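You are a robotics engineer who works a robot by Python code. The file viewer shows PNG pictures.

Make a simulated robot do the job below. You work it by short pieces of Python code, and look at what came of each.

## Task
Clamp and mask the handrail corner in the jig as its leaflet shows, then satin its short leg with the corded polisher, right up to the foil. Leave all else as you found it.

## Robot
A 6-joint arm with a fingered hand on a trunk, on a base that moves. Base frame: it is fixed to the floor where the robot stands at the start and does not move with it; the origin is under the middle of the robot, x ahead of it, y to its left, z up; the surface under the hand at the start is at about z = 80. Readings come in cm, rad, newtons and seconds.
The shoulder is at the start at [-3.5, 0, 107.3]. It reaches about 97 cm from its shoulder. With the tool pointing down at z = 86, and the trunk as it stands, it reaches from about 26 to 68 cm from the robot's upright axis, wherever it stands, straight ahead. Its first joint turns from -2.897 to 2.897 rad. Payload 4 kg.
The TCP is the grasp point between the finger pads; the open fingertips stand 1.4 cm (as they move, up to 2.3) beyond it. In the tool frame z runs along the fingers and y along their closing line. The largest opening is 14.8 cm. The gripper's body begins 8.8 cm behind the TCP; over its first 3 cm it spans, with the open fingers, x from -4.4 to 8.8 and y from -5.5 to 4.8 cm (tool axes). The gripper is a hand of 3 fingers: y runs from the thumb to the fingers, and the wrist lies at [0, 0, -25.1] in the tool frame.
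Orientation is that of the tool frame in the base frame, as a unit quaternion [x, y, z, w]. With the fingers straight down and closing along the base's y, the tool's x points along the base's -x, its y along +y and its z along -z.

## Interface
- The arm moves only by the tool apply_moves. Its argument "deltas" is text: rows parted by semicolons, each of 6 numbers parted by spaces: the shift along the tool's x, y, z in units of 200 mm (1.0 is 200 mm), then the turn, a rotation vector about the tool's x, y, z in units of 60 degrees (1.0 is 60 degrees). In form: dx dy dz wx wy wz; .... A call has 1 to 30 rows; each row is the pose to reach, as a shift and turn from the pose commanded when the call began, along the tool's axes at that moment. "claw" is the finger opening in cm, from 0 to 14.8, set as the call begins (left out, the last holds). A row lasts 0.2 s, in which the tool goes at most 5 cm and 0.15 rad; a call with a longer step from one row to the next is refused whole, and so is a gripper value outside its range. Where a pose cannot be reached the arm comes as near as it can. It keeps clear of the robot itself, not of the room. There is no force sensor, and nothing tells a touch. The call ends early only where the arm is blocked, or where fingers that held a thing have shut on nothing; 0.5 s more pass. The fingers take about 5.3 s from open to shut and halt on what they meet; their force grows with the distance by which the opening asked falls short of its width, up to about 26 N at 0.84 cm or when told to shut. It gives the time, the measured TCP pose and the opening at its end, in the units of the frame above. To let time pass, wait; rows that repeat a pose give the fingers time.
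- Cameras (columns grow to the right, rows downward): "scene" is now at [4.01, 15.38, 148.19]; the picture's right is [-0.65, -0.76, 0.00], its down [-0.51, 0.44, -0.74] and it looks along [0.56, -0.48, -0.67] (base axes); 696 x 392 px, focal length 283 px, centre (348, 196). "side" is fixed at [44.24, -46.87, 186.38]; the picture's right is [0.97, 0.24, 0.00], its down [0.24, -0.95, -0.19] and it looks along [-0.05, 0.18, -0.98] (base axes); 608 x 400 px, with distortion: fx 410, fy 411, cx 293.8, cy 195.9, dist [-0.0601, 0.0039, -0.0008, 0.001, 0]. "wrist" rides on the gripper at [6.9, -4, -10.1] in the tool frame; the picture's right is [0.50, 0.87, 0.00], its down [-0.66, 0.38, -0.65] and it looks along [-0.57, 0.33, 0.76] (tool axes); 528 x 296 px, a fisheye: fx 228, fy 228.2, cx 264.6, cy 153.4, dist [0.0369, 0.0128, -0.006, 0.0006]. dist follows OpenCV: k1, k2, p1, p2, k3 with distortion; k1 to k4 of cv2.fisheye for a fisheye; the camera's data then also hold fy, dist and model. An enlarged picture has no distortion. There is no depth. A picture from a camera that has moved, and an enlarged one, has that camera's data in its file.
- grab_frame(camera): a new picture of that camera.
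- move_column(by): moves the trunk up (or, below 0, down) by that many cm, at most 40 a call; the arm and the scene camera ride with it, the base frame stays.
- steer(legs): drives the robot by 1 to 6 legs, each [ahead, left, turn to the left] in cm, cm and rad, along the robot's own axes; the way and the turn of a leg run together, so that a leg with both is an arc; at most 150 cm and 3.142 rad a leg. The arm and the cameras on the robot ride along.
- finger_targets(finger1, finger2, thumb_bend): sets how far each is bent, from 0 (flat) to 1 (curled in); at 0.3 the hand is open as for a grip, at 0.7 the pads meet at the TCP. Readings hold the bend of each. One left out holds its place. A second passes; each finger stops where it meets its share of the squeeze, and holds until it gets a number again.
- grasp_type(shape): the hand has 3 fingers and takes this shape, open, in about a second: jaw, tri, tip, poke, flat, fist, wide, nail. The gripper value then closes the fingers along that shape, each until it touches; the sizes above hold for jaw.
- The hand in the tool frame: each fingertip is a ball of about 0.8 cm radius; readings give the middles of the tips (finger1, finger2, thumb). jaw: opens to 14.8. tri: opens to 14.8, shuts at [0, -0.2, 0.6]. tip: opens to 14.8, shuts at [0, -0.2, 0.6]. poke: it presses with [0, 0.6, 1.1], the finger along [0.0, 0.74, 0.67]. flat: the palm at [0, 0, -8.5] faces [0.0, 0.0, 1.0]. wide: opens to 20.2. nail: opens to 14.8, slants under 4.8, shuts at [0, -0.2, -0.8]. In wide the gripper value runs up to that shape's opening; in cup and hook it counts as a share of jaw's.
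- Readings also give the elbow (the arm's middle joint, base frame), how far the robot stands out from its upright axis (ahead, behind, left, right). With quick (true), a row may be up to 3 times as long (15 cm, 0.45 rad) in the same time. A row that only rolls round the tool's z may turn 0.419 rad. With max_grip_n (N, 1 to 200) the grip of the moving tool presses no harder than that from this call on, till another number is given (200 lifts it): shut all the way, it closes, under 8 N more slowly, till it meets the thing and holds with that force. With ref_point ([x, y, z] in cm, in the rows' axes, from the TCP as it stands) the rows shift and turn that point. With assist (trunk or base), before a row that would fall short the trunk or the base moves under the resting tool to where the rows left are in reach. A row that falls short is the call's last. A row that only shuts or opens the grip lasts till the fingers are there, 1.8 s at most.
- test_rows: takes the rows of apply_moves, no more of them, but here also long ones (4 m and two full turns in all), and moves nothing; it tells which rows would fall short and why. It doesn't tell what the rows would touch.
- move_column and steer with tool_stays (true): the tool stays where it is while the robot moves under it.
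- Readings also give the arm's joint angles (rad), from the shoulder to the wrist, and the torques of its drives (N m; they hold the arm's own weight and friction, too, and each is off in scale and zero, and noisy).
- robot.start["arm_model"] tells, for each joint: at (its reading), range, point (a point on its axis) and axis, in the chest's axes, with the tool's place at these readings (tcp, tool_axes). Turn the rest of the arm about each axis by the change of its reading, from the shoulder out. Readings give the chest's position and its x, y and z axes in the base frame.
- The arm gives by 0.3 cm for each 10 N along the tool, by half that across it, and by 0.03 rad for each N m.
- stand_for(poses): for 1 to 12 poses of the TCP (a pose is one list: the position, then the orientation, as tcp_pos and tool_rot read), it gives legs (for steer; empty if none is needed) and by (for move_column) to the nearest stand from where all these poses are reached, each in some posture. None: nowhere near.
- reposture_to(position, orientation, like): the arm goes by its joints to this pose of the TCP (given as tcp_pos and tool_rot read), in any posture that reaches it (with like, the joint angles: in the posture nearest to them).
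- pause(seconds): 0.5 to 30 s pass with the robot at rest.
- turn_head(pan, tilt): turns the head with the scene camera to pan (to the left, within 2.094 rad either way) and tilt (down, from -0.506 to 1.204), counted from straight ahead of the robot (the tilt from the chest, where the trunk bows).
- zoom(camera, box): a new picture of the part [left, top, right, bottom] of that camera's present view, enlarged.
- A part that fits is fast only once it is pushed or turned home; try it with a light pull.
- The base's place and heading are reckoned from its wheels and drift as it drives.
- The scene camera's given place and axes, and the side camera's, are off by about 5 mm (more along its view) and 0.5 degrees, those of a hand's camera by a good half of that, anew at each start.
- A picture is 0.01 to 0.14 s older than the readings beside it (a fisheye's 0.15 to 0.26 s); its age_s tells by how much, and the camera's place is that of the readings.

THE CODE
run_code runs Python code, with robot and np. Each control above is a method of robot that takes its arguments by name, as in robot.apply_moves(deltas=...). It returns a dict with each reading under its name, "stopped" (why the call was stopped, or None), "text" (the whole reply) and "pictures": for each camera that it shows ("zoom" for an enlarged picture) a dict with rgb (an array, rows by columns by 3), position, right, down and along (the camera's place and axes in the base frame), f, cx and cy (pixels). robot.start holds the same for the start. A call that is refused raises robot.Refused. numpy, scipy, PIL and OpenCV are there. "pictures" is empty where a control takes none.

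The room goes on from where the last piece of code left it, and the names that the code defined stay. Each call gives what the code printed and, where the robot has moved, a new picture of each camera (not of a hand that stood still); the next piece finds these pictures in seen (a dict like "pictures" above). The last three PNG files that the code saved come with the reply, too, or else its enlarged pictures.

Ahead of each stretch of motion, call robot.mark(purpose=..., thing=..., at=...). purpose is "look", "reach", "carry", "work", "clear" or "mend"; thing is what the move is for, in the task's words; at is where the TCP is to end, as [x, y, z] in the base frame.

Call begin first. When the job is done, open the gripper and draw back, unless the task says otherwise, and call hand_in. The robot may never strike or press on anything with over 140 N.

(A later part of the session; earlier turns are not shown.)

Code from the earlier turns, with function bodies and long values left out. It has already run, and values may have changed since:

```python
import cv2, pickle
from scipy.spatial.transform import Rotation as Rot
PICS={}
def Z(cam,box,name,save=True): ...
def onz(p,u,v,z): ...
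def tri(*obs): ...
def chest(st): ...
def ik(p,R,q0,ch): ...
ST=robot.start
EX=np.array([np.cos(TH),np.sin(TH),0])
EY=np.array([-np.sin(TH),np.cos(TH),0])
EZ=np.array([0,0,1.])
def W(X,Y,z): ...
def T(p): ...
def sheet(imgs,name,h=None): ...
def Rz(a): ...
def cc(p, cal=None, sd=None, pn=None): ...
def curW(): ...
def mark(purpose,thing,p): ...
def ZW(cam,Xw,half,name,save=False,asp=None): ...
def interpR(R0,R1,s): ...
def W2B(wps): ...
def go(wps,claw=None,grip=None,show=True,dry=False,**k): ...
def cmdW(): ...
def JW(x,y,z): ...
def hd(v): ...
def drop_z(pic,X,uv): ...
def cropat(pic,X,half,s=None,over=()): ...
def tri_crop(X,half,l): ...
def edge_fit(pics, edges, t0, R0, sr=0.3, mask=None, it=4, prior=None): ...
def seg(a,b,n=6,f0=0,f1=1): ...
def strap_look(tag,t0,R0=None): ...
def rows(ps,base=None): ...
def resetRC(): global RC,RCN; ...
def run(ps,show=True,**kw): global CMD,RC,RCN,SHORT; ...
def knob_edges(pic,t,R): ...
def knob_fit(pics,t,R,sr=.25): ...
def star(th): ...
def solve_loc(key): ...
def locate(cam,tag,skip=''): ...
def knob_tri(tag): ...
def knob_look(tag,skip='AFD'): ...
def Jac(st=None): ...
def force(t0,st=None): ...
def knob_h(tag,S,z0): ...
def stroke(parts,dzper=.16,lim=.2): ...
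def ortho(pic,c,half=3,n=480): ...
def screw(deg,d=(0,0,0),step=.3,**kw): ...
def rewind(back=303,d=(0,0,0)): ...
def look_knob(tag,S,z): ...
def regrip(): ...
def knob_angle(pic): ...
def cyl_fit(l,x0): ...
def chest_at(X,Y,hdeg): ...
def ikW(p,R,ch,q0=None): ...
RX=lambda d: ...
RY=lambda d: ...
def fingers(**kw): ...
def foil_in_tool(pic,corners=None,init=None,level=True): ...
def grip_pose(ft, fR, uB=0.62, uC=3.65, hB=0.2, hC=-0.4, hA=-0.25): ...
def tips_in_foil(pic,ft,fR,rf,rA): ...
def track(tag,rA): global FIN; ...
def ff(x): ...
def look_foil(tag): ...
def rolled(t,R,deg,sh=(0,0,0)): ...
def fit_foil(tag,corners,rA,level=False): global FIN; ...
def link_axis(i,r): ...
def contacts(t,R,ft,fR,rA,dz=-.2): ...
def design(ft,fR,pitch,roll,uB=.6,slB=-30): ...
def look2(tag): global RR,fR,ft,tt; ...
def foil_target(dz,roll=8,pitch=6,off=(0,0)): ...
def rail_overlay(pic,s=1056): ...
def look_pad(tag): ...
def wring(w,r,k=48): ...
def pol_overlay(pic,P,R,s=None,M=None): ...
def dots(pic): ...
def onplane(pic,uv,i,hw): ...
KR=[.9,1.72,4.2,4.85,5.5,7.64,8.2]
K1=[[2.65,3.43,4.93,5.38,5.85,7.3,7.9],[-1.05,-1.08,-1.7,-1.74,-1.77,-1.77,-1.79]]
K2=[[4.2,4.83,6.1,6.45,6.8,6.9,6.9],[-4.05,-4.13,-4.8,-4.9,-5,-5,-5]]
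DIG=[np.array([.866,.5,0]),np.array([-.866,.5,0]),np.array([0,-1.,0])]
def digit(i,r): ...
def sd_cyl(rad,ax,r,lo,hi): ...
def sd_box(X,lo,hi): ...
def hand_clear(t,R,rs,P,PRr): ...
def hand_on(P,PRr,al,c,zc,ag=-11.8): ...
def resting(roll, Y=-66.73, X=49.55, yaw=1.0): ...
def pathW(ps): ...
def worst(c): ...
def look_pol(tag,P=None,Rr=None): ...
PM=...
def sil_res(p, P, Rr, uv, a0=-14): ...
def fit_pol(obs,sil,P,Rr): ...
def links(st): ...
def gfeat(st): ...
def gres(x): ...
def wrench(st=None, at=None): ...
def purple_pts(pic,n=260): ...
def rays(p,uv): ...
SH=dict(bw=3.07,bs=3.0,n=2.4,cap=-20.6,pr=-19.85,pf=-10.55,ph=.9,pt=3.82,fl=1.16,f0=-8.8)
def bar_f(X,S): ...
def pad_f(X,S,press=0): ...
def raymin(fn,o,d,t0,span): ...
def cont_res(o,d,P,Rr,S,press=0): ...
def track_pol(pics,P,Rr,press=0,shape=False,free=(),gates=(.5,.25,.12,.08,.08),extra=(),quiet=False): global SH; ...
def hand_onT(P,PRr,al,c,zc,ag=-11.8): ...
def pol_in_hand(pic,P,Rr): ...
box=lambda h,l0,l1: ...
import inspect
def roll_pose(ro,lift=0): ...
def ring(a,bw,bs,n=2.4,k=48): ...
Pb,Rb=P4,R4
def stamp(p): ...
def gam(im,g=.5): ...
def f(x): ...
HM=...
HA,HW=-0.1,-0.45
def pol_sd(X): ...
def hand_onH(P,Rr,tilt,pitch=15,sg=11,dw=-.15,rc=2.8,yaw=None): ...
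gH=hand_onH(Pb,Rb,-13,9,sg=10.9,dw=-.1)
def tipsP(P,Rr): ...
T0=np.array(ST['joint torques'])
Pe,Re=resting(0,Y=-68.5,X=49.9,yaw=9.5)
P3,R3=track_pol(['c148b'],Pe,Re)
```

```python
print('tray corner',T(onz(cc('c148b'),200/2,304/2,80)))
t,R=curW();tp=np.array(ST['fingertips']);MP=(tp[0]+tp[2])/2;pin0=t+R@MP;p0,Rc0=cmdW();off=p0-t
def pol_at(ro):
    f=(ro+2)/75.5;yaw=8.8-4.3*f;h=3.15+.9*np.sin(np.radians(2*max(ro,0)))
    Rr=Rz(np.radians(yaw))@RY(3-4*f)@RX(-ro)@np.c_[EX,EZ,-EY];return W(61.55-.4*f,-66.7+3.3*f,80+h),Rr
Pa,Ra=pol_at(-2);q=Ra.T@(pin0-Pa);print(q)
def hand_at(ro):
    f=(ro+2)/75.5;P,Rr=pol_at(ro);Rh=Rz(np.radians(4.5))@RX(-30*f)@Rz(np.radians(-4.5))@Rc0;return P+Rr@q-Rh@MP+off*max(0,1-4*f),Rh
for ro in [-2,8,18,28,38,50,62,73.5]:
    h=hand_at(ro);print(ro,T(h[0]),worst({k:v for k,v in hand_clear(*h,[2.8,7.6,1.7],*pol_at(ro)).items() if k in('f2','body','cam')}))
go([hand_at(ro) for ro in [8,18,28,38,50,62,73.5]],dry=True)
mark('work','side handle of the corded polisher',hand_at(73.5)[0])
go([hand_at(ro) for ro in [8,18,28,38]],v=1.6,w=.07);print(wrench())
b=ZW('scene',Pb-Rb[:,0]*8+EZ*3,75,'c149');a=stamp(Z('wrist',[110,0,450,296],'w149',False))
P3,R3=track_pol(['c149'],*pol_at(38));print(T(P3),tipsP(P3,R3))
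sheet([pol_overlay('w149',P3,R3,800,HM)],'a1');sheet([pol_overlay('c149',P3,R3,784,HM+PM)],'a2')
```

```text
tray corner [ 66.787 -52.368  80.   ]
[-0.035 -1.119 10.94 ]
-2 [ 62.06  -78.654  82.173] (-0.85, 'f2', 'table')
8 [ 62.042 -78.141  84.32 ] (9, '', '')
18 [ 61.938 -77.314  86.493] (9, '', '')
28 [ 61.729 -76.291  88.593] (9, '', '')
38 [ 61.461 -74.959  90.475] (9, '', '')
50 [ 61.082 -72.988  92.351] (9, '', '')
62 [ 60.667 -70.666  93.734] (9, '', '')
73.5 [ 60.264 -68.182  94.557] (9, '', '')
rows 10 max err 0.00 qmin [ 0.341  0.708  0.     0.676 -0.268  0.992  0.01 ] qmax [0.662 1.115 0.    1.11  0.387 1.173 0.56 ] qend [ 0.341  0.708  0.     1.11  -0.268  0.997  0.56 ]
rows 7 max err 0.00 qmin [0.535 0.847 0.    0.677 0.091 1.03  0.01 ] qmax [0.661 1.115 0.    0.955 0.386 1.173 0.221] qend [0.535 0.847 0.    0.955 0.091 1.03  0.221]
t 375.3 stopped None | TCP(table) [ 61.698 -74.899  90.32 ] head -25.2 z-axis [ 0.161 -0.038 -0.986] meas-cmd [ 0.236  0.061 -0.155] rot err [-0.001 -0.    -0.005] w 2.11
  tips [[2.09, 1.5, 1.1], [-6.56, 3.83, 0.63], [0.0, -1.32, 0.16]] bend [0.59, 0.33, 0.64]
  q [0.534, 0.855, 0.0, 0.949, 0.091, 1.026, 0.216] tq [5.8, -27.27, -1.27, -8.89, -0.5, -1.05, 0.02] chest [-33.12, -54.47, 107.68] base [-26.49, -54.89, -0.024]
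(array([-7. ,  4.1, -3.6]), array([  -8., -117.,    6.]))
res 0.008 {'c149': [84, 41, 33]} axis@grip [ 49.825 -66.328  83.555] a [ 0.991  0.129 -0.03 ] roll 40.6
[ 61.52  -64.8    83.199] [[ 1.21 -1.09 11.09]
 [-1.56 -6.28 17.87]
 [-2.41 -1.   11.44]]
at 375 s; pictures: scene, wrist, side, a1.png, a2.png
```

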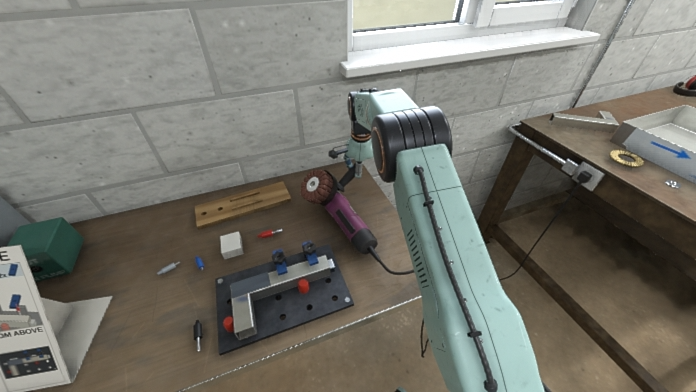

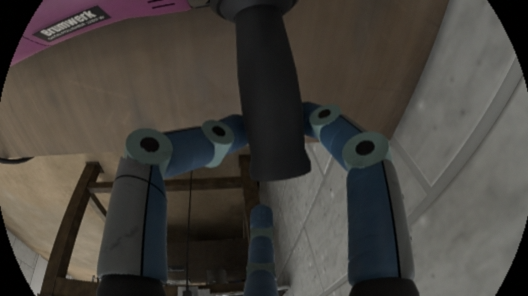

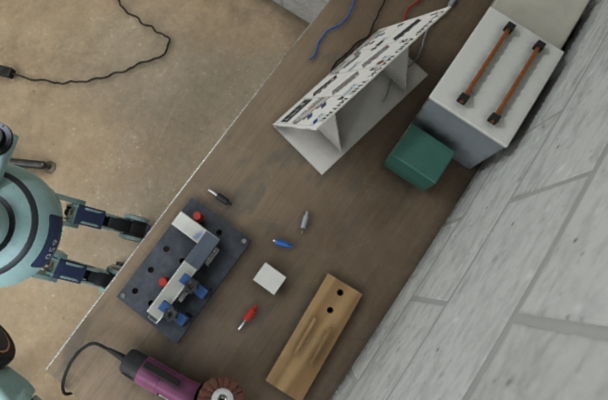

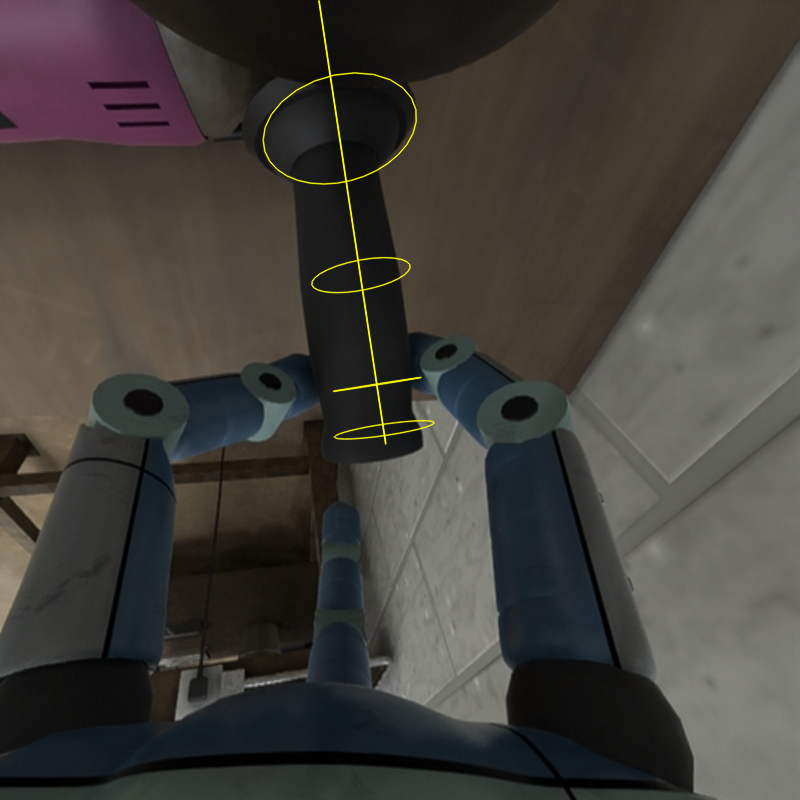

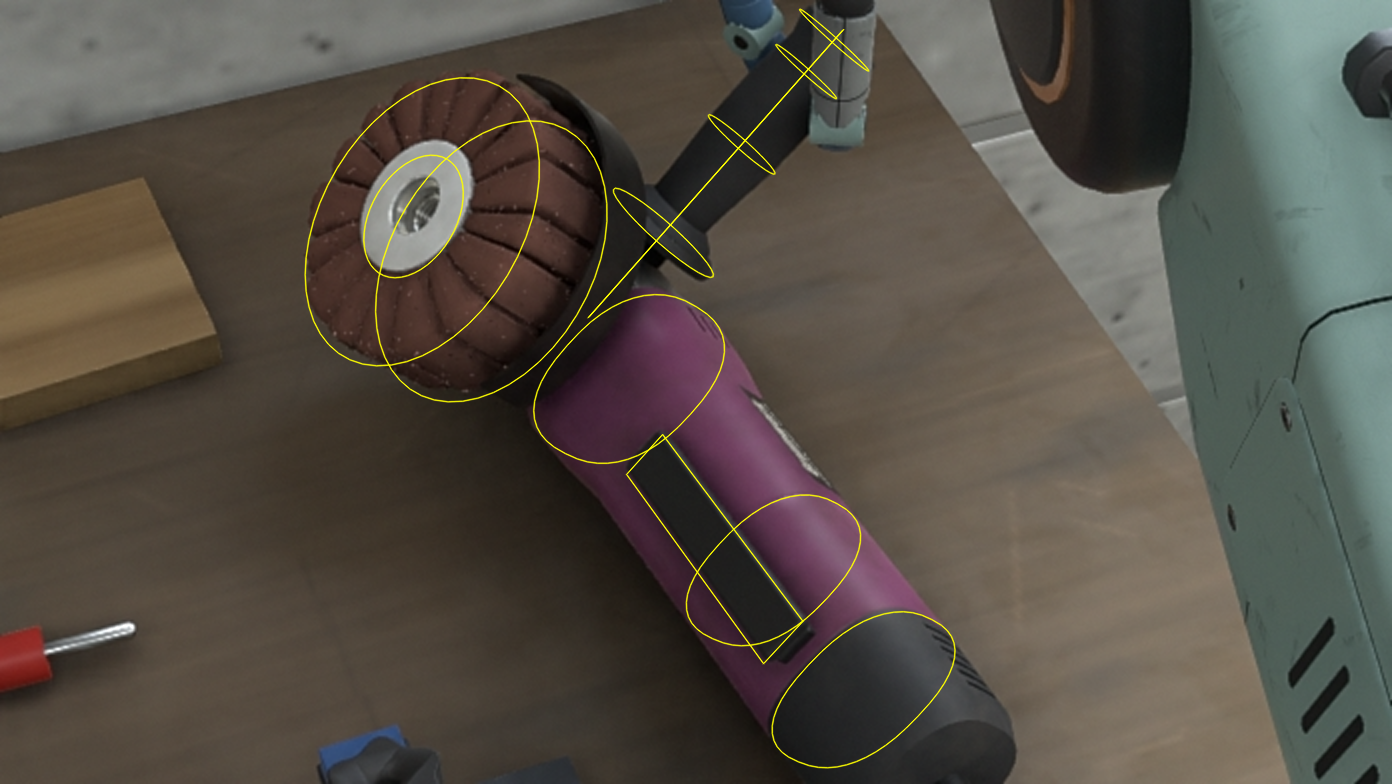

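```python
wp=[(hand_at(ro)[0]+W(0,0,dz),hand_at(ro)[1]) for ro,dz in [(48,-.15),(58,-.2),(68,-.2)]]
go(wp,v=1.6,w=.07);print(wrench())
b=ZW('scene',Pb-Rb[:,0]*8+EZ*3+EY*3,75,'c150');a=stamp(Z('wrist',[110,0,450,296],'w150',False));s=ZW('side',W(55,-58,84),80,'s150')
P3,R3=track_pol(['c150'],*pol_at(68));print(T(P3),tipsP(P3,R3))
sheet([pol_overlay('w150',P3,R3,800,HM+PM)],'a1');sheet([pol_overlay('c150',P3,R3,784,HM+PM)],'a2');sheet([pol_overlay('s150',P3,R3,784,HM+PM)],'a3')
```

```text
rows 6 max err 0.00 qmin [ 0.375  0.722  0.     0.971 -0.211  0.988  0.243] qmax [0.523 0.833 0.    1.096 0.067 1.022 0.503] qend [ 0.375  0.722  0.     1.096 -0.211  0.99   0.503]
t 376.9 stopped None | TCP(table) [ 60.539 -69.54   93.92 ] head -23.1 z-axis [ 0.176 -0.239 -0.955] meas-cmd [ 0.084 -0.142 -0.105] rot err [ 0.     0.001 -0.002] w 0.73
  tips [[0.77, 0.51, 0.57], [-6.56, 3.83, 0.63], [-0.05, -1.57, 0.58]] bend [0.69, 0.33, 0.66]
  q [0.375, 0.726, 0.0, 1.093, -0.209, 0.99, 0.499] tq [2.52, -23.89, -1.73, -6.07, -0.03, 0.06, -0.05] chest [-33.1, -54.53, 107.68] base [-26.49, -54.89, -0.024]
(array([ 1.1, -0.7, -0.5]), array([23.,  7., -3.]))
res 0.012 {'c150': [56, 31, 36]} axis@grip [ 49.538 -64.129  83.096] a [0.986 0.167 0.023] roll 77.5
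[ 61.17  -62.164  83.368] [[ -0.69  -4.63  11.31]
 [ -2.1  -11.73  14.83]
 [ -2.86  -4.3   10.85]]
at 377 s; pictures: scene, wrist, side, a1.png, a2.png, a3.png
```

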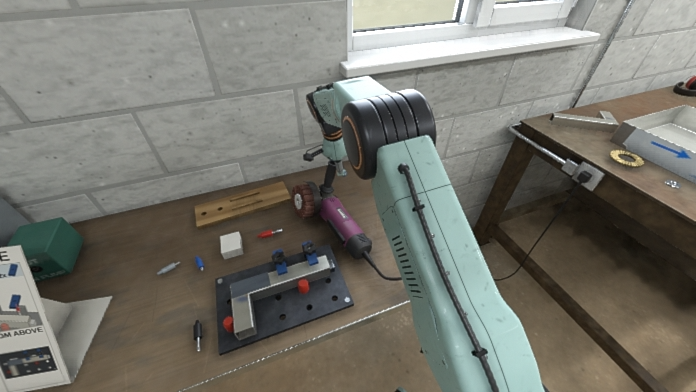

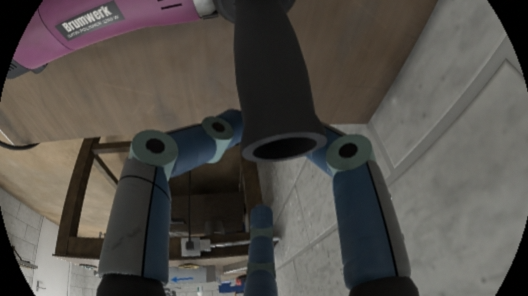

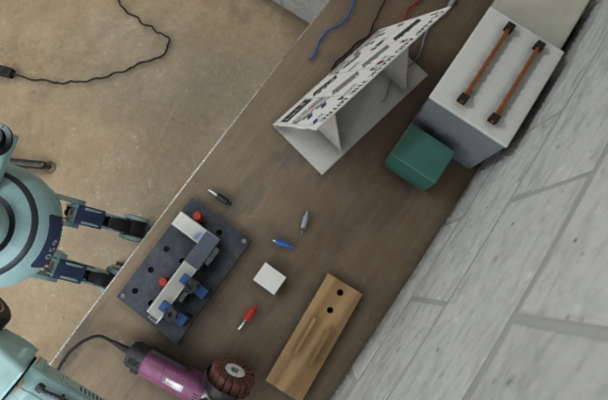

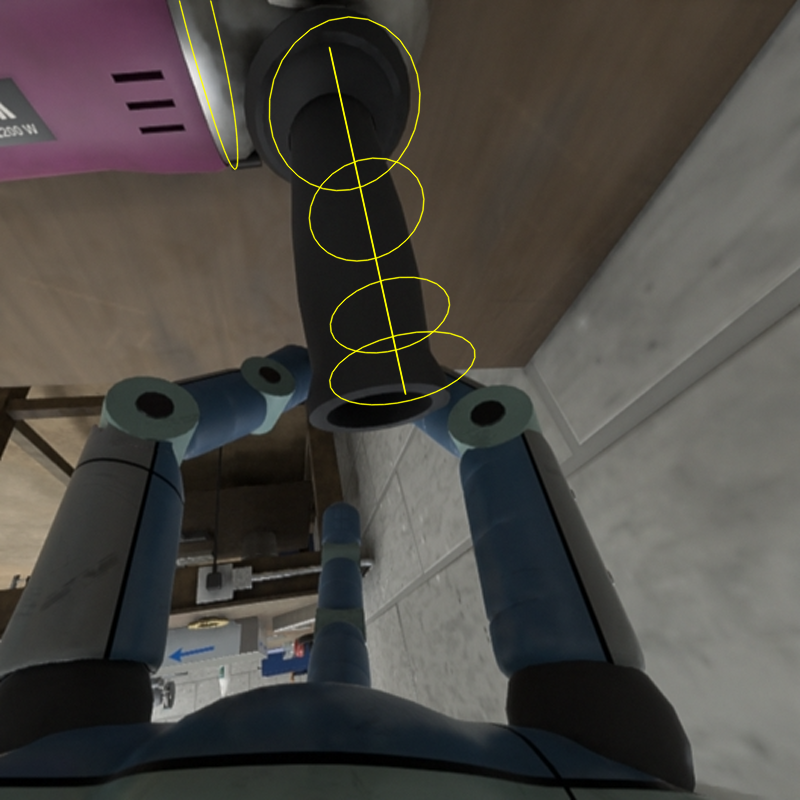

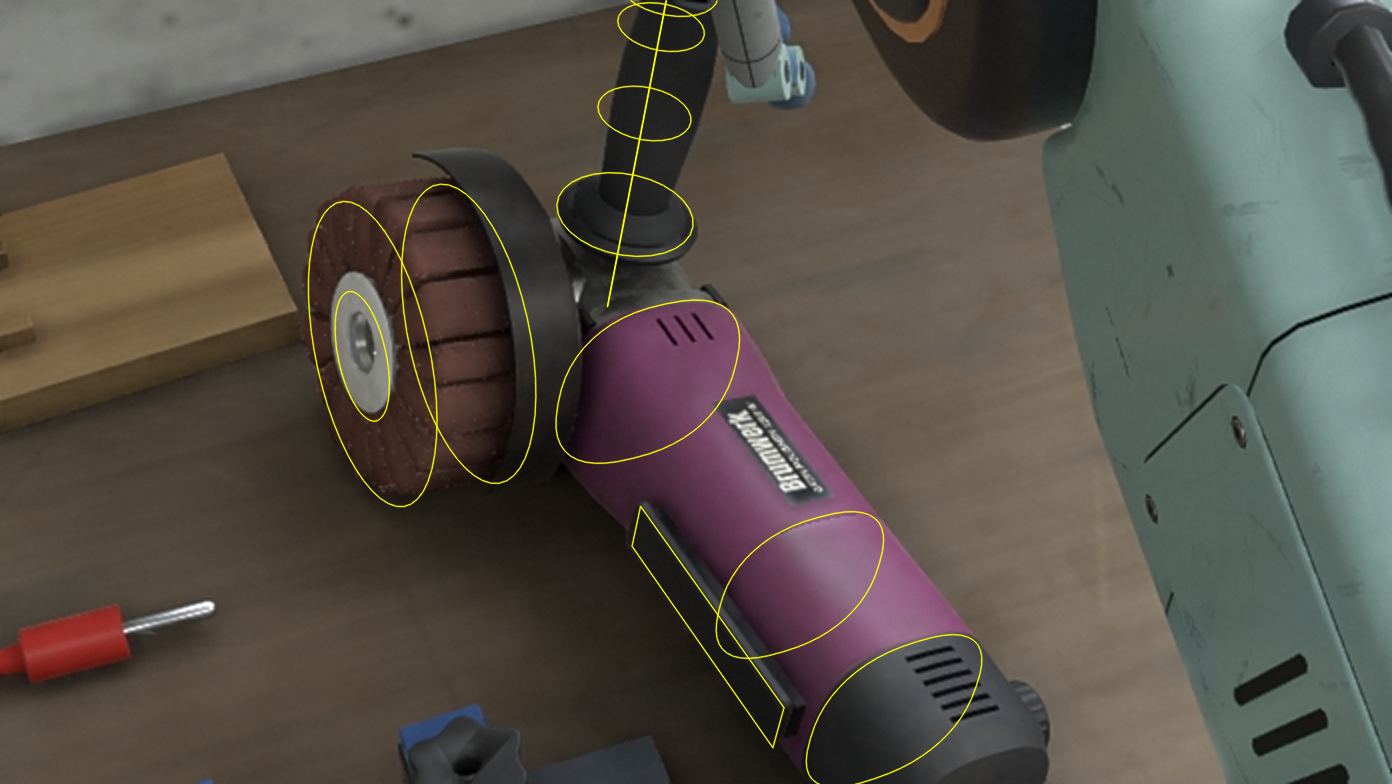

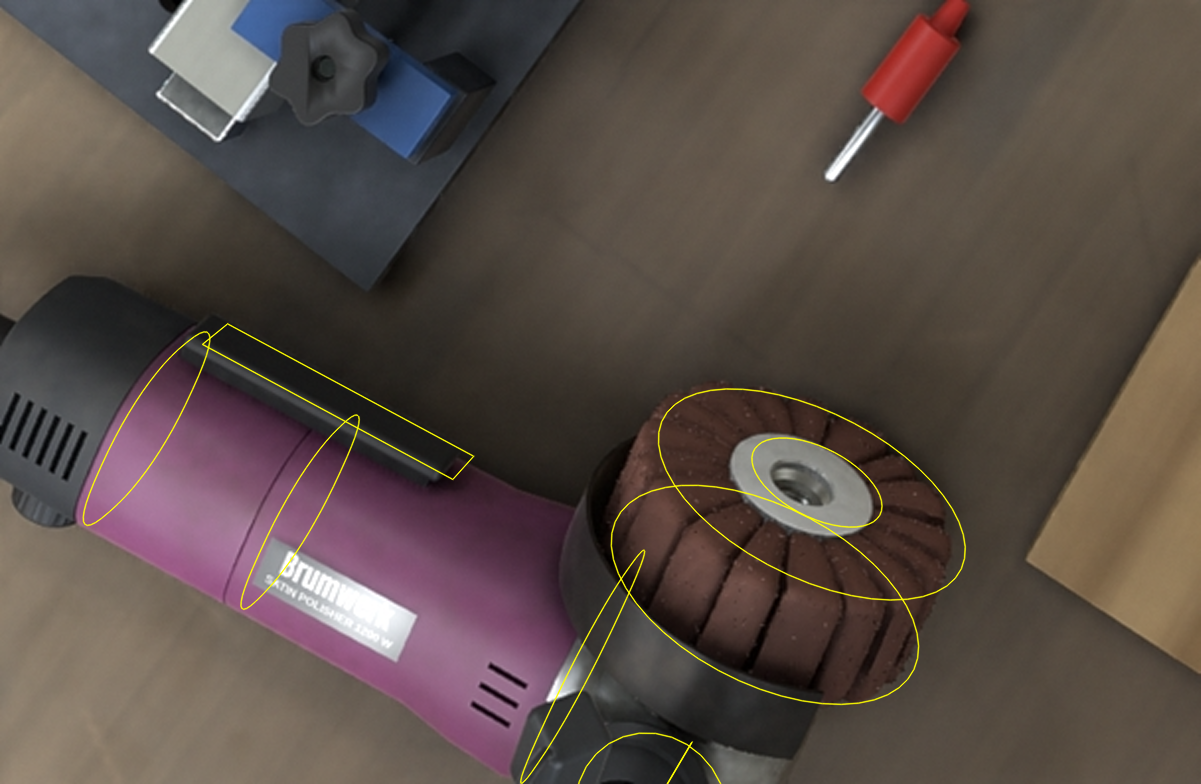

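```python
a=stamp(Z('wrist',[0,0,330,170],'w150b',False))
for ro in [68,72,75]:
    Pe,Re=resting(ro,Y=-64.2,X=49.3,yaw=9.6)
    P4,R4=track_pol(['c150','s150'],Pe,Re);P5,R5=track_pol(['c150','s150','w150b'],Pe,Re)
d=P4+R4@[-22.5,-3.8,0]
z1=ZW('scene',d,14,'c150d');z2=ZW('side',d,16,'s150d');z3=stamp(Z('wrist',[0,35,70,95],'w150d',False))
sheet([gam(z1['rgb'],.7),gam(z2['rgb'],.7),gam(z3['rgb'],.7)],'a1',400)
sheet([pol_overlay('w150b',P5,R5,700,HM+PM)],'a2')
im=PICS['c148b']['rgb'][180:280,305:385];sheet([cv2.rotate(cv2.resize(im,None,fx=8,fy=8,interpolation=cv2.INTER_CUBIC),cv2.ROTATE_90_COUNTERCLOCKWISE),PICS['c125']['rgb'],PICS['c127']['rgb']],'a3',400)
```

```text
res 0.019 {'c150': [64, 37, 36], 's150': [76, 43, 32]} axis@grip [ 49.216 -63.986  83.548] a [0.985 0.168 0.025] roll 77.2
res 0.015 {'c150': [65, 36, 36], 's150': [78, 43, 32], 'w150b': [68, 0, 30]} axis@grip [ 49.222 -63.959  83.578] a [0.985 0.17  0.03 ] roll 76.8
res 0.019 {'c150': [64, 37, 36], 's150': [76, 43, 32]} axis@grip [ 49.216 -63.986  83.548] a [0.985 0.168 0.025] roll 77.2
res 0.016 {'c150': [63, 36, 36], 's150': [75, 42, 32], 'w150b': [69, 1, 30]} axis@grip [ 49.206 -63.991  83.508] a [0.986 0.166 0.022] roll 76.9
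res 0.019 {'c150': [64, 37, 36], 's150': [76, 43, 32]} axis@grip [ 49.216 -63.986  83.548] a [0.985 0.168 0.025] roll 77.2
res 0.016 {'c150': [63, 36, 36], 's150': [75, 42, 32], 'w150b': [69, 1, 30]} axis@grip [ 49.206 -63.992  83.507] a [0.986 0.166 0.022] roll 76.9
at 377 s; pictures: a1.png, a2.png, a3.png
```

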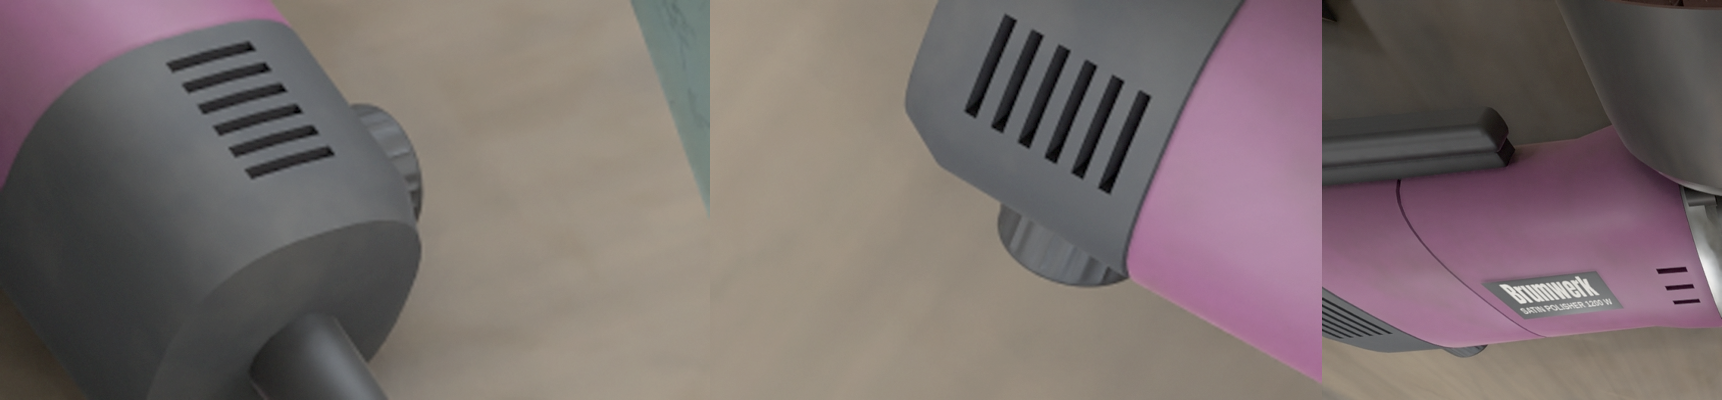

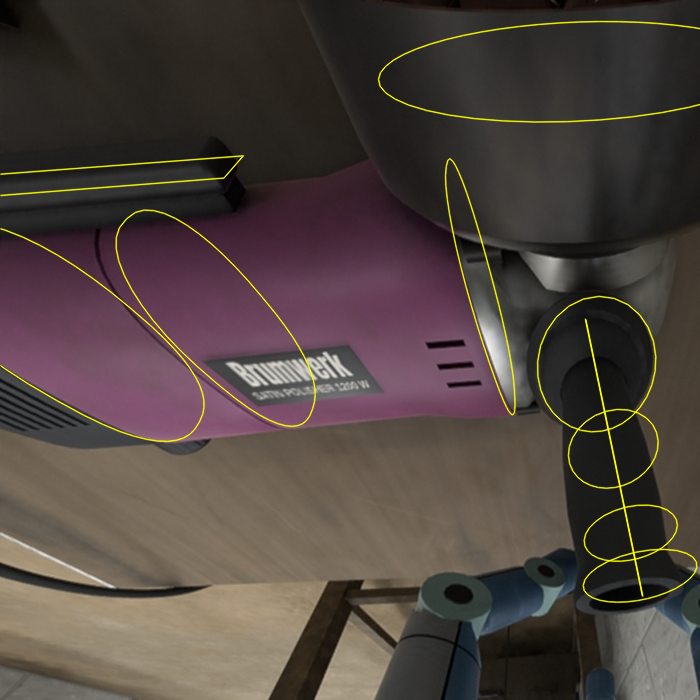

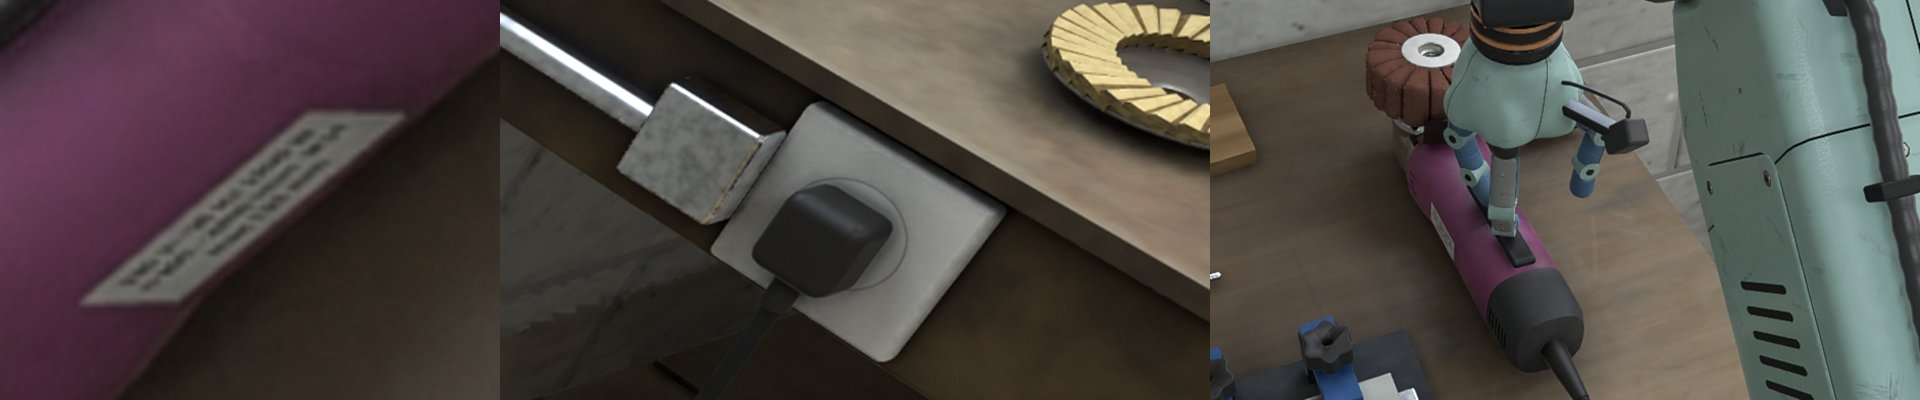

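```python
d=P5+R5@[-13,3.5,0]
z1=ZW('scene',d,34,'c150p');z2=ZW('side',d,36,'s150p');z3=stamp(Z('wrist',[0,0,180,100],'w150p',False))
sheet([gam(z1['rgb'],.6)],'a1',784);sheet([gam(z2['rgb'],.6)],'a2',800);sheet([gam(z3['rgb'],.6)],'a3',z3['rgb'].shape[0]*2)
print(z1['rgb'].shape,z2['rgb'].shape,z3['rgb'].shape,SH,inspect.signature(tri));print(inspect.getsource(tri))
```

```text
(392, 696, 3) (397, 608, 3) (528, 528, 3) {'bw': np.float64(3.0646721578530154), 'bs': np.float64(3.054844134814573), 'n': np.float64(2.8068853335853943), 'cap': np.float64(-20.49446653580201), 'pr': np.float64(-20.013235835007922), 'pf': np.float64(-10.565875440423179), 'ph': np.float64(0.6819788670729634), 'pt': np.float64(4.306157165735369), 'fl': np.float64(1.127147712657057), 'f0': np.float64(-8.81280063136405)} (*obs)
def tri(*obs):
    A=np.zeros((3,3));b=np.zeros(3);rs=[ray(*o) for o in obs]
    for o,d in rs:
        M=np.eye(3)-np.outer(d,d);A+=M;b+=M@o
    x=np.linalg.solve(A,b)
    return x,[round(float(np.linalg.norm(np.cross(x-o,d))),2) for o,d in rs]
at 377 s; pictures: a1.png, a2.png, a3.png
```

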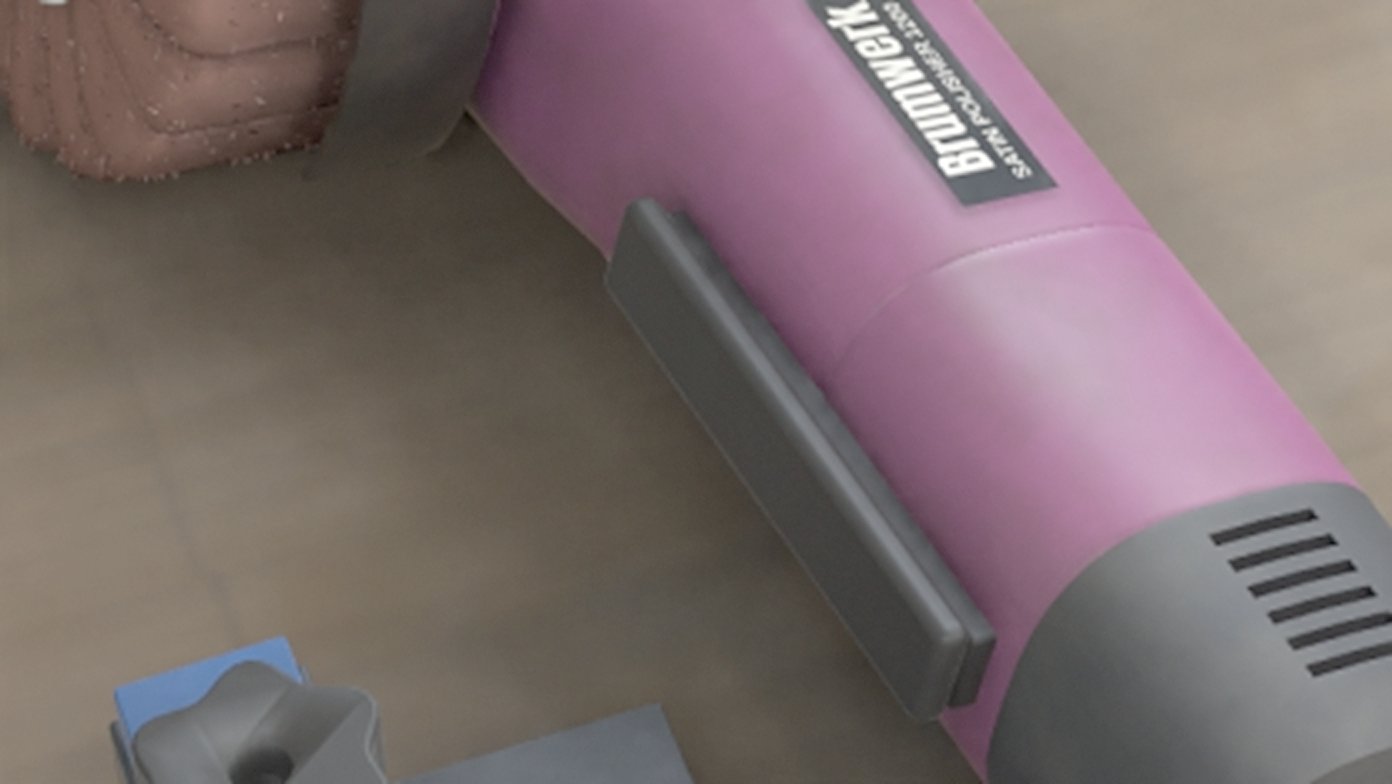

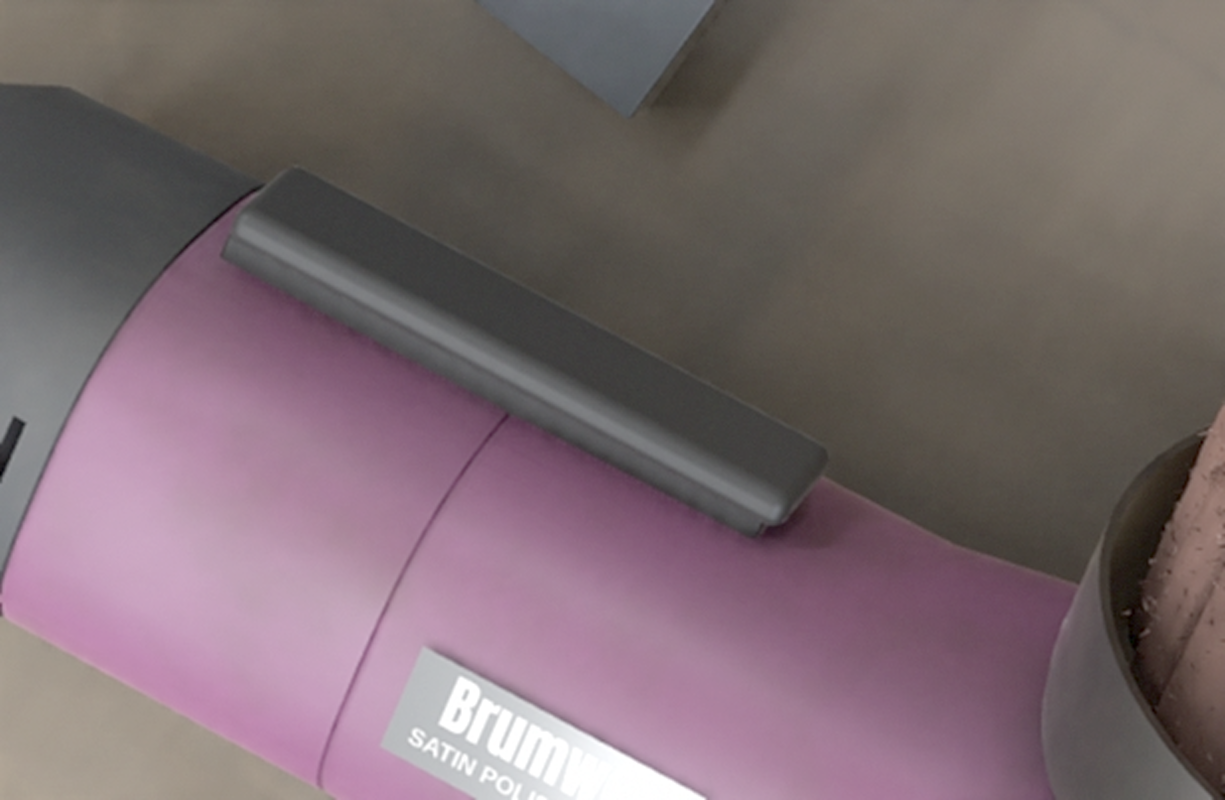

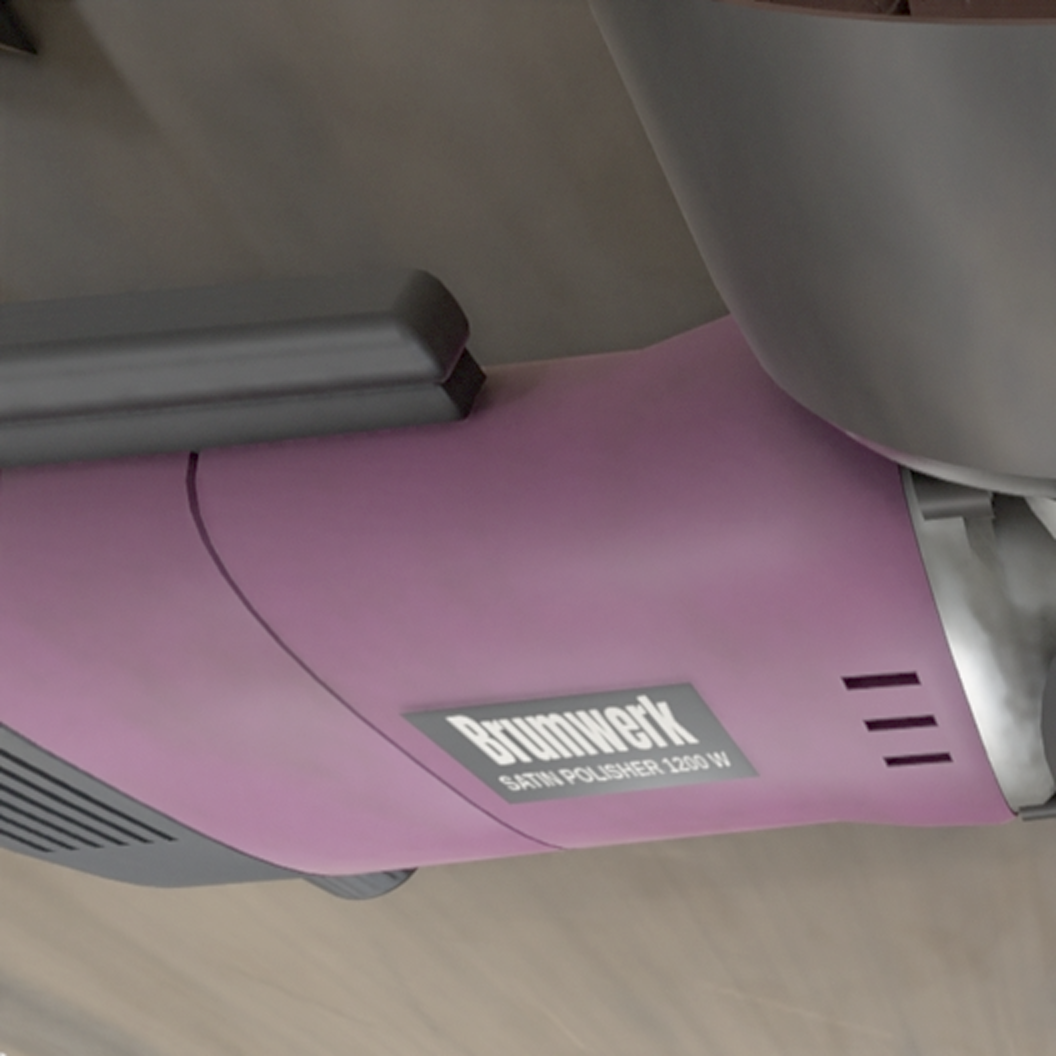

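```python
ks=800/397;k2=784/PICS['s150']['rgb'].shape[0]
SC={'c150p':2,'s150p':ks,'w150p':2,'c150':2,'s150':k2,'w150':800/528}
F={'LrB':[('c150p',964,207),('s150p',425,646),('w150p',403,713)],'LrS':[('c150p',1058,187),('s150p',382,745),('w150p',510,803)],
'LfB':[('c150',719,406),('s150',419,616),('w150p',690,682)],'LfS':[('c150',757,395),('s150',397,661),('w150p',758,776)],
'Bfu':[('c150p',686,212),('s150p',757,538),('w150p',465,418)],'Bru':[('c150p',997,636),('s150p',220,256)],
'Pfu':[('c150p',634,204),('s150p',781,508),('w150p',402,322)],'Pfl':[('c150p',604,277),('s150p',829,452),('w150p',420,269)],
'Pru':[('c150p',943,640),('s150p',244,220)],'Prl':[('c150p',915,722),('s150p',296,166)],'hub':[('c150',363,342),('s150',801,484)]}
FX={}
for k,o in F.items():
    x,e=tri(*[(cc(n),u/SC[n]-.25,v/SC[n]-.25) for n,u,v in o]);FX[k]=x;print(k,T(x),e,(R5.T@(x-P5)).round(2))
```

```text
LrB [ 46.741 -64.396  86.767] [0.01, 0.01, 0.03] [-14.23   0.76   3.22]
LrS [ 47.017 -65.972  86.314] [0.01, 0.02, 0.02] [-14.23  -0.9    3.15]
LfB [ 51.799 -63.619  86.725] [0.12, 0.1, 0.12] [-9.11  0.65  3.09]
LfS [ 52.095 -65.124  86.429] [0.04, 0.04, 0.05] [-9.08 -0.91  3.15]
Bfu [ 49.569 -60.984  85.118] [0.06, 0.05, 0.06] [-10.91   3.19   0.89]
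Bru [ 40.594 -62.592  84.973] [0.0, 0.0] [-20.03   3.11   0.96]
Pfu [ 49.645 -60.227  85.544] [0.06, 0.09, 0.12] [-10.7    4.     1.13]
Pfl [ 49.595 -59.693  84.198] [0.04, 0.07, 0.06] [-10.69   4.22  -0.3 ]
Pru [ 40.609 -61.845  85.247] [0.05, 0.05] [-19.88   3.89   1.06]
Prl [ 40.5   -61.334  83.745] [0.01, 0.01] [-19.94   4.06  -0.52]
hub [ 59.268 -53.673  86.353] [0.01, 0.01] [-0.1   8.87  0.6 ]
at 377 s; pictures: none, as the robot has not moved
```

```python
a_=R5[:,0];R1=Rot.from_rotvec(a_*np.radians(4.1)).as_matrix()@R5;P1=P5.copy()
print('roll',np.degrees(np.arctan2(R1[2,2],R1[2,1])))
FM={k:R1.T@(x-P1) for k,x in FX.items()};print({k:v.round(2).tolist() for k,v in FM.items()})
def pol_sd(X):
    a,w,s=X.T;rb=np.interp(a,[-25.4,-24.5,-20,-8.5,-4.3,1,3.3],[2.7,3.2,3.1,3.08,3.55,3.2,2.6]);rr=np.hypot(w,s);k=rr/np.maximum((abs(w)**2.3+abs(s)**2.3)**(1/2.3),1e-6)
    ang=np.degrees(np.arctan2(s,-a))
    return dict(barrel=sd_cyl(rr,a,rb*k,-25.4,3.3),paddle=sd_box(X,[-20,3,-.92],[-10.55,4.05,.92]),wheel=sd_cyl(np.hypot(a,s),w,5.4,4.8,8.9),
      guard=np.where((ang>-25)|(ang<-170),sd_cyl(np.hypot(a,s),w,6.0,3.6,6.0),9),handle=np.minimum(sd_cyl(np.hypot(a-HA,w-HW),s,1.65,3,14),sd_cyl(np.hypot(a-HA,w-HW),s,2.4,3.6,4.8)))
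print(KR,K1,K2)
for al in [90,94,98,102]:
  for st_ in [0,-.3]:
    d=np.radians(al-90);zc=.58-(4.83*np.sin(d)-st_*np.cos(d))
    g=hand_onT(P1,R1,al,.9,zc,-11.4);print(al,st_,'zc %.2f'%zc,hand_clear(*g,6.55,P1,R1))
print(ik(*W2B([g])[0],np.array(ST['joint angles']),chest(ST)))
```

```text
roll 72.77965621906591
{'LrB': [-14.23, 0.99, 3.16], 'LrS': [-14.23, -0.67, 3.2], 'LfB': [-9.11, 0.87, 3.04], 'LfS': [-9.08, -0.68, 3.21], 'Bfu': [-10.91, 3.25, 0.66], 'Bru': [-20.03, 3.17, 0.74], 'Pfu': [-10.7, 4.07, 0.85], 'Pfl': [-10.69, 4.18, -0.6], 'Pru': [-19.88, 3.96, 0.78], 'Prl': [-19.94, 4.01, -0.81], 'hub': [-0.1, 8.89, -0.04]}
[0.9, 1.72, 4.2, 4.85, 5.5, 7.64, 8.2] [[2.65, 3.43, 4.93, 5.38, 5.85, 7.3, 7.9], [-1.05, -1.08, -1.7, -1.74, -1.77, -1.77, -1.79]] [[4.2, 4.83, 6.1, 6.45, 6.8, 6.9, 6.9], [-4.05, -4.13, -4.8, -4.9, -5, -5, -5]]
90 0 zc 0.58 {'f1': {'barrel': 0.0}, 'f2': {'barrel': 0.3, 'table': 1.41}, 'th': {'paddle': 0.8}, 'body': {}, 'cam': {}}
90 -0.3 zc 0.28 {'f1': {'barrel': -0.01, 'table': 1.36}, 'f2': {'barrel': 0.29, 'table': 1.12}, 'th': {'paddle': 0.8}, 'body': {}, 'cam': {}}
94 0 zc 0.24 {'f1': {'barrel': -0.01, 'table': 1.06}, 'f2': {'barrel': 0.29, 'table': 0.82}, 'th': {'paddle': 0.74}, 'body': {}, 'cam': {'handle': 1.36}}
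94 -0.3 zc -0.06 {'f1': {'barrel': -0.02, 'table': 0.78}, 'f2': {'barrel': 0.28, 'table': 0.54}, 'th': {'paddle': 0.74}, 'body': {}, 'cam': {'handle': 1.38}}
98 0 zc -0.09 {'f1': {'barrel': -0.03, 'table': 0.5}, 'f2': {'barrel': 0.27, 'table': 0.25}, 'th': {'paddle': 0.71}, 'body': {}, 'cam': {'handle': 0.92}}
98 -0.3 zc -0.39 {'f1': {'barrel': -0.04, 'table': 0.23}, 'f2': {'barrel': 0.26, 'table': -0.01}, 'th': {'paddle': 0.7}, 'body': {}, 'cam': {'handle': 0.95}}
102 0 zc -0.42 {'f1': {'barrel': -0.06, 'table': -0.03}, 'f2': {'barrel': 0.24, 'table': -0.27}, 'th': {'paddle': 0.7}, 'body': {}, 'cam': {'handle': 0.59}}
102 -0.3 zc -0.72 {'f1': {'barrel': -0.06, 'table': -0.29}, 'f2': {'barrel': 0.24, 'table': -0.53}, 'th': {'paddle': 0.68}, 'body': {}, 'cam': {'handle': 0.62}}
(array([0.578, 0.841, 0.   , 1.326, 0.635, 1.127, 0.793]), np.float64(3.386627004943478e-14))
at 377 s; pictures: none, as the robot has not moved
```

```python
gF=hand_onT(P1,R1,96,1.15,-.08,-11.4);pre=(gF[0]-gF[1][:,2]*4.5,gF[1])
p,R=cmdW()
wp=[(p+W(-1.0,-3.2,2.2),interpR(R,pre[1],.12)),(W(53,-70.5,94.5),interpR(R,pre[1],.55)),pre]
ps=go(wp,dry=True,blend=3)
for i,(t,R_) in enumerate(pathW(ps)):
    print(T(t).round(1),[worst(hand_clear(t,R_,[min(7,1+k*(i+1)),7.3,min(7,1.6+k*(i+1))],P1,R1)) for k in (.2,.3,.6)])
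```

```text
rows 15 max err 0.00 qmin [ 0.384  0.674  0.     1.029 -0.196  1.004  0.49 ] qmax [0.587 0.744 0.    1.332 0.524 1.196 0.878] qend [0.587 0.744 0.    1.332 0.524 1.138 0.878]
[ 60.3 -69.8  94.3] [(-0.75, 'f1', 'handle'), (-0.7, 'f1', 'handle'), (-0.56, 'f1', 'handle')]
[ 60.1 -70.6  94.9] [(-0.17, 'f1', 'handle'), (-0.15, 'f1', 'handle'), (-0.1, 'f1', 'handle')]
[ 59.7 -71.7  95.6] [(0.92, 'f1', 'handle'), (0.91, 'f1', 'handle'), (0.89, 'f1', 'handle')]
[ 58.9 -72.3  96. ] [(9, '', ''), (9, '', ''), (1.55, 'f1', 'handle')]
[ 57.8 -72.1  95.8] [(1.55, 'f1', 'handle'), (1.45, 'f1', 'handle'), (1.26, 'f1', 'handle')]
[ 56.4 -71.6  95.4] [(1.49, 'f1', 'handle'), (1.37, 'f1', 'handle'), (0.99, 'f1', 'handle')]
[ 54.7 -71.1  95. ] [(9, '', ''), (9, '', ''), (1.06, 'f1', 'handle')]
[ 53.3 -70.5  94.3] [(9, '', ''), (9, '', ''), (1.4, 'f1', 'handle')]
[ 52.3 -69.7  92.9] [(9, '', ''), (9, '', ''), (9, '', '')]
[ 51.7 -68.9  91.3] [(9, '', ''), (9, '', ''), (9, '', '')]
[ 51.2 -68.2  90. ] [(9, '', ''), (9, '', ''), (9, '', '')]
[ 50.7 -67.6  88.9] [(9, '', ''), (9, '', ''), (9, '', '')]
[ 50.4 -67.2  88.1] [(9, '', ''), (9, '', ''), (9, '', '')]
[ 50.1 -66.9  87.5] [(1.17, 'f1', 'barrel'), (1.39, 'cam', 'handle'), (1.39, 'cam', 'handle')]
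[ 50.  -66.7  87.1] [(0.92, 'f1', 'barrel'), (1.19, 'cam', 'handle'), (1.19, 'cam', 'handle')]
at 377 s; pictures: none, as the robot has not moved
```

```python
wp[0]=(p+W(-0.1,-3.4,2.0),interpR(R,pre[1],.10))
mark('reach','corded polisher',gF[0])
go(wp,blend=3,claw=12.4);print(wrench())
look_pol('151',P1,R1)
```

```text
rows 15 max err 0.00 qmin [ 0.385  0.676  0.     0.99  -0.196  1.006  0.48 ] qmax [0.587 0.744 0.    1.332 0.524 1.197 0.878] qend [0.587 0.744 0.    1.332 0.524 1.138 0.878]
t 380.6 stopped None | TCP(table) [ 50.157 -66.773  86.93 ] head -79.6 z-axis [-0.045  0.39  -0.92 ] meas-cmd [ 0.169 -0.073 -0.194] rot err [-0.002  0.    -0.005] w 12.09
  tips [[5.97, 3.43, 0.62], [-6.05, 3.51, 0.52], [-0.05, -7.03, 0.57]] bend [0.37, 0.37, 0.38]
  q [0.586, 0.749, 0.0, 1.328, 0.52, 1.133, 0.874] tq [3.74, -23.22, -1.47, -5.23, 0.59, 0.29, -0.08] chest [-33.12, -54.53, 107.68] base [-26.49, -54.89, -0.024]
(array([ 1.8,  0.1, -0.6]), array([-22.,  53.,  20.]))
at 381 s; pictures: scene, wrist, side, a1.png, a2.png
```

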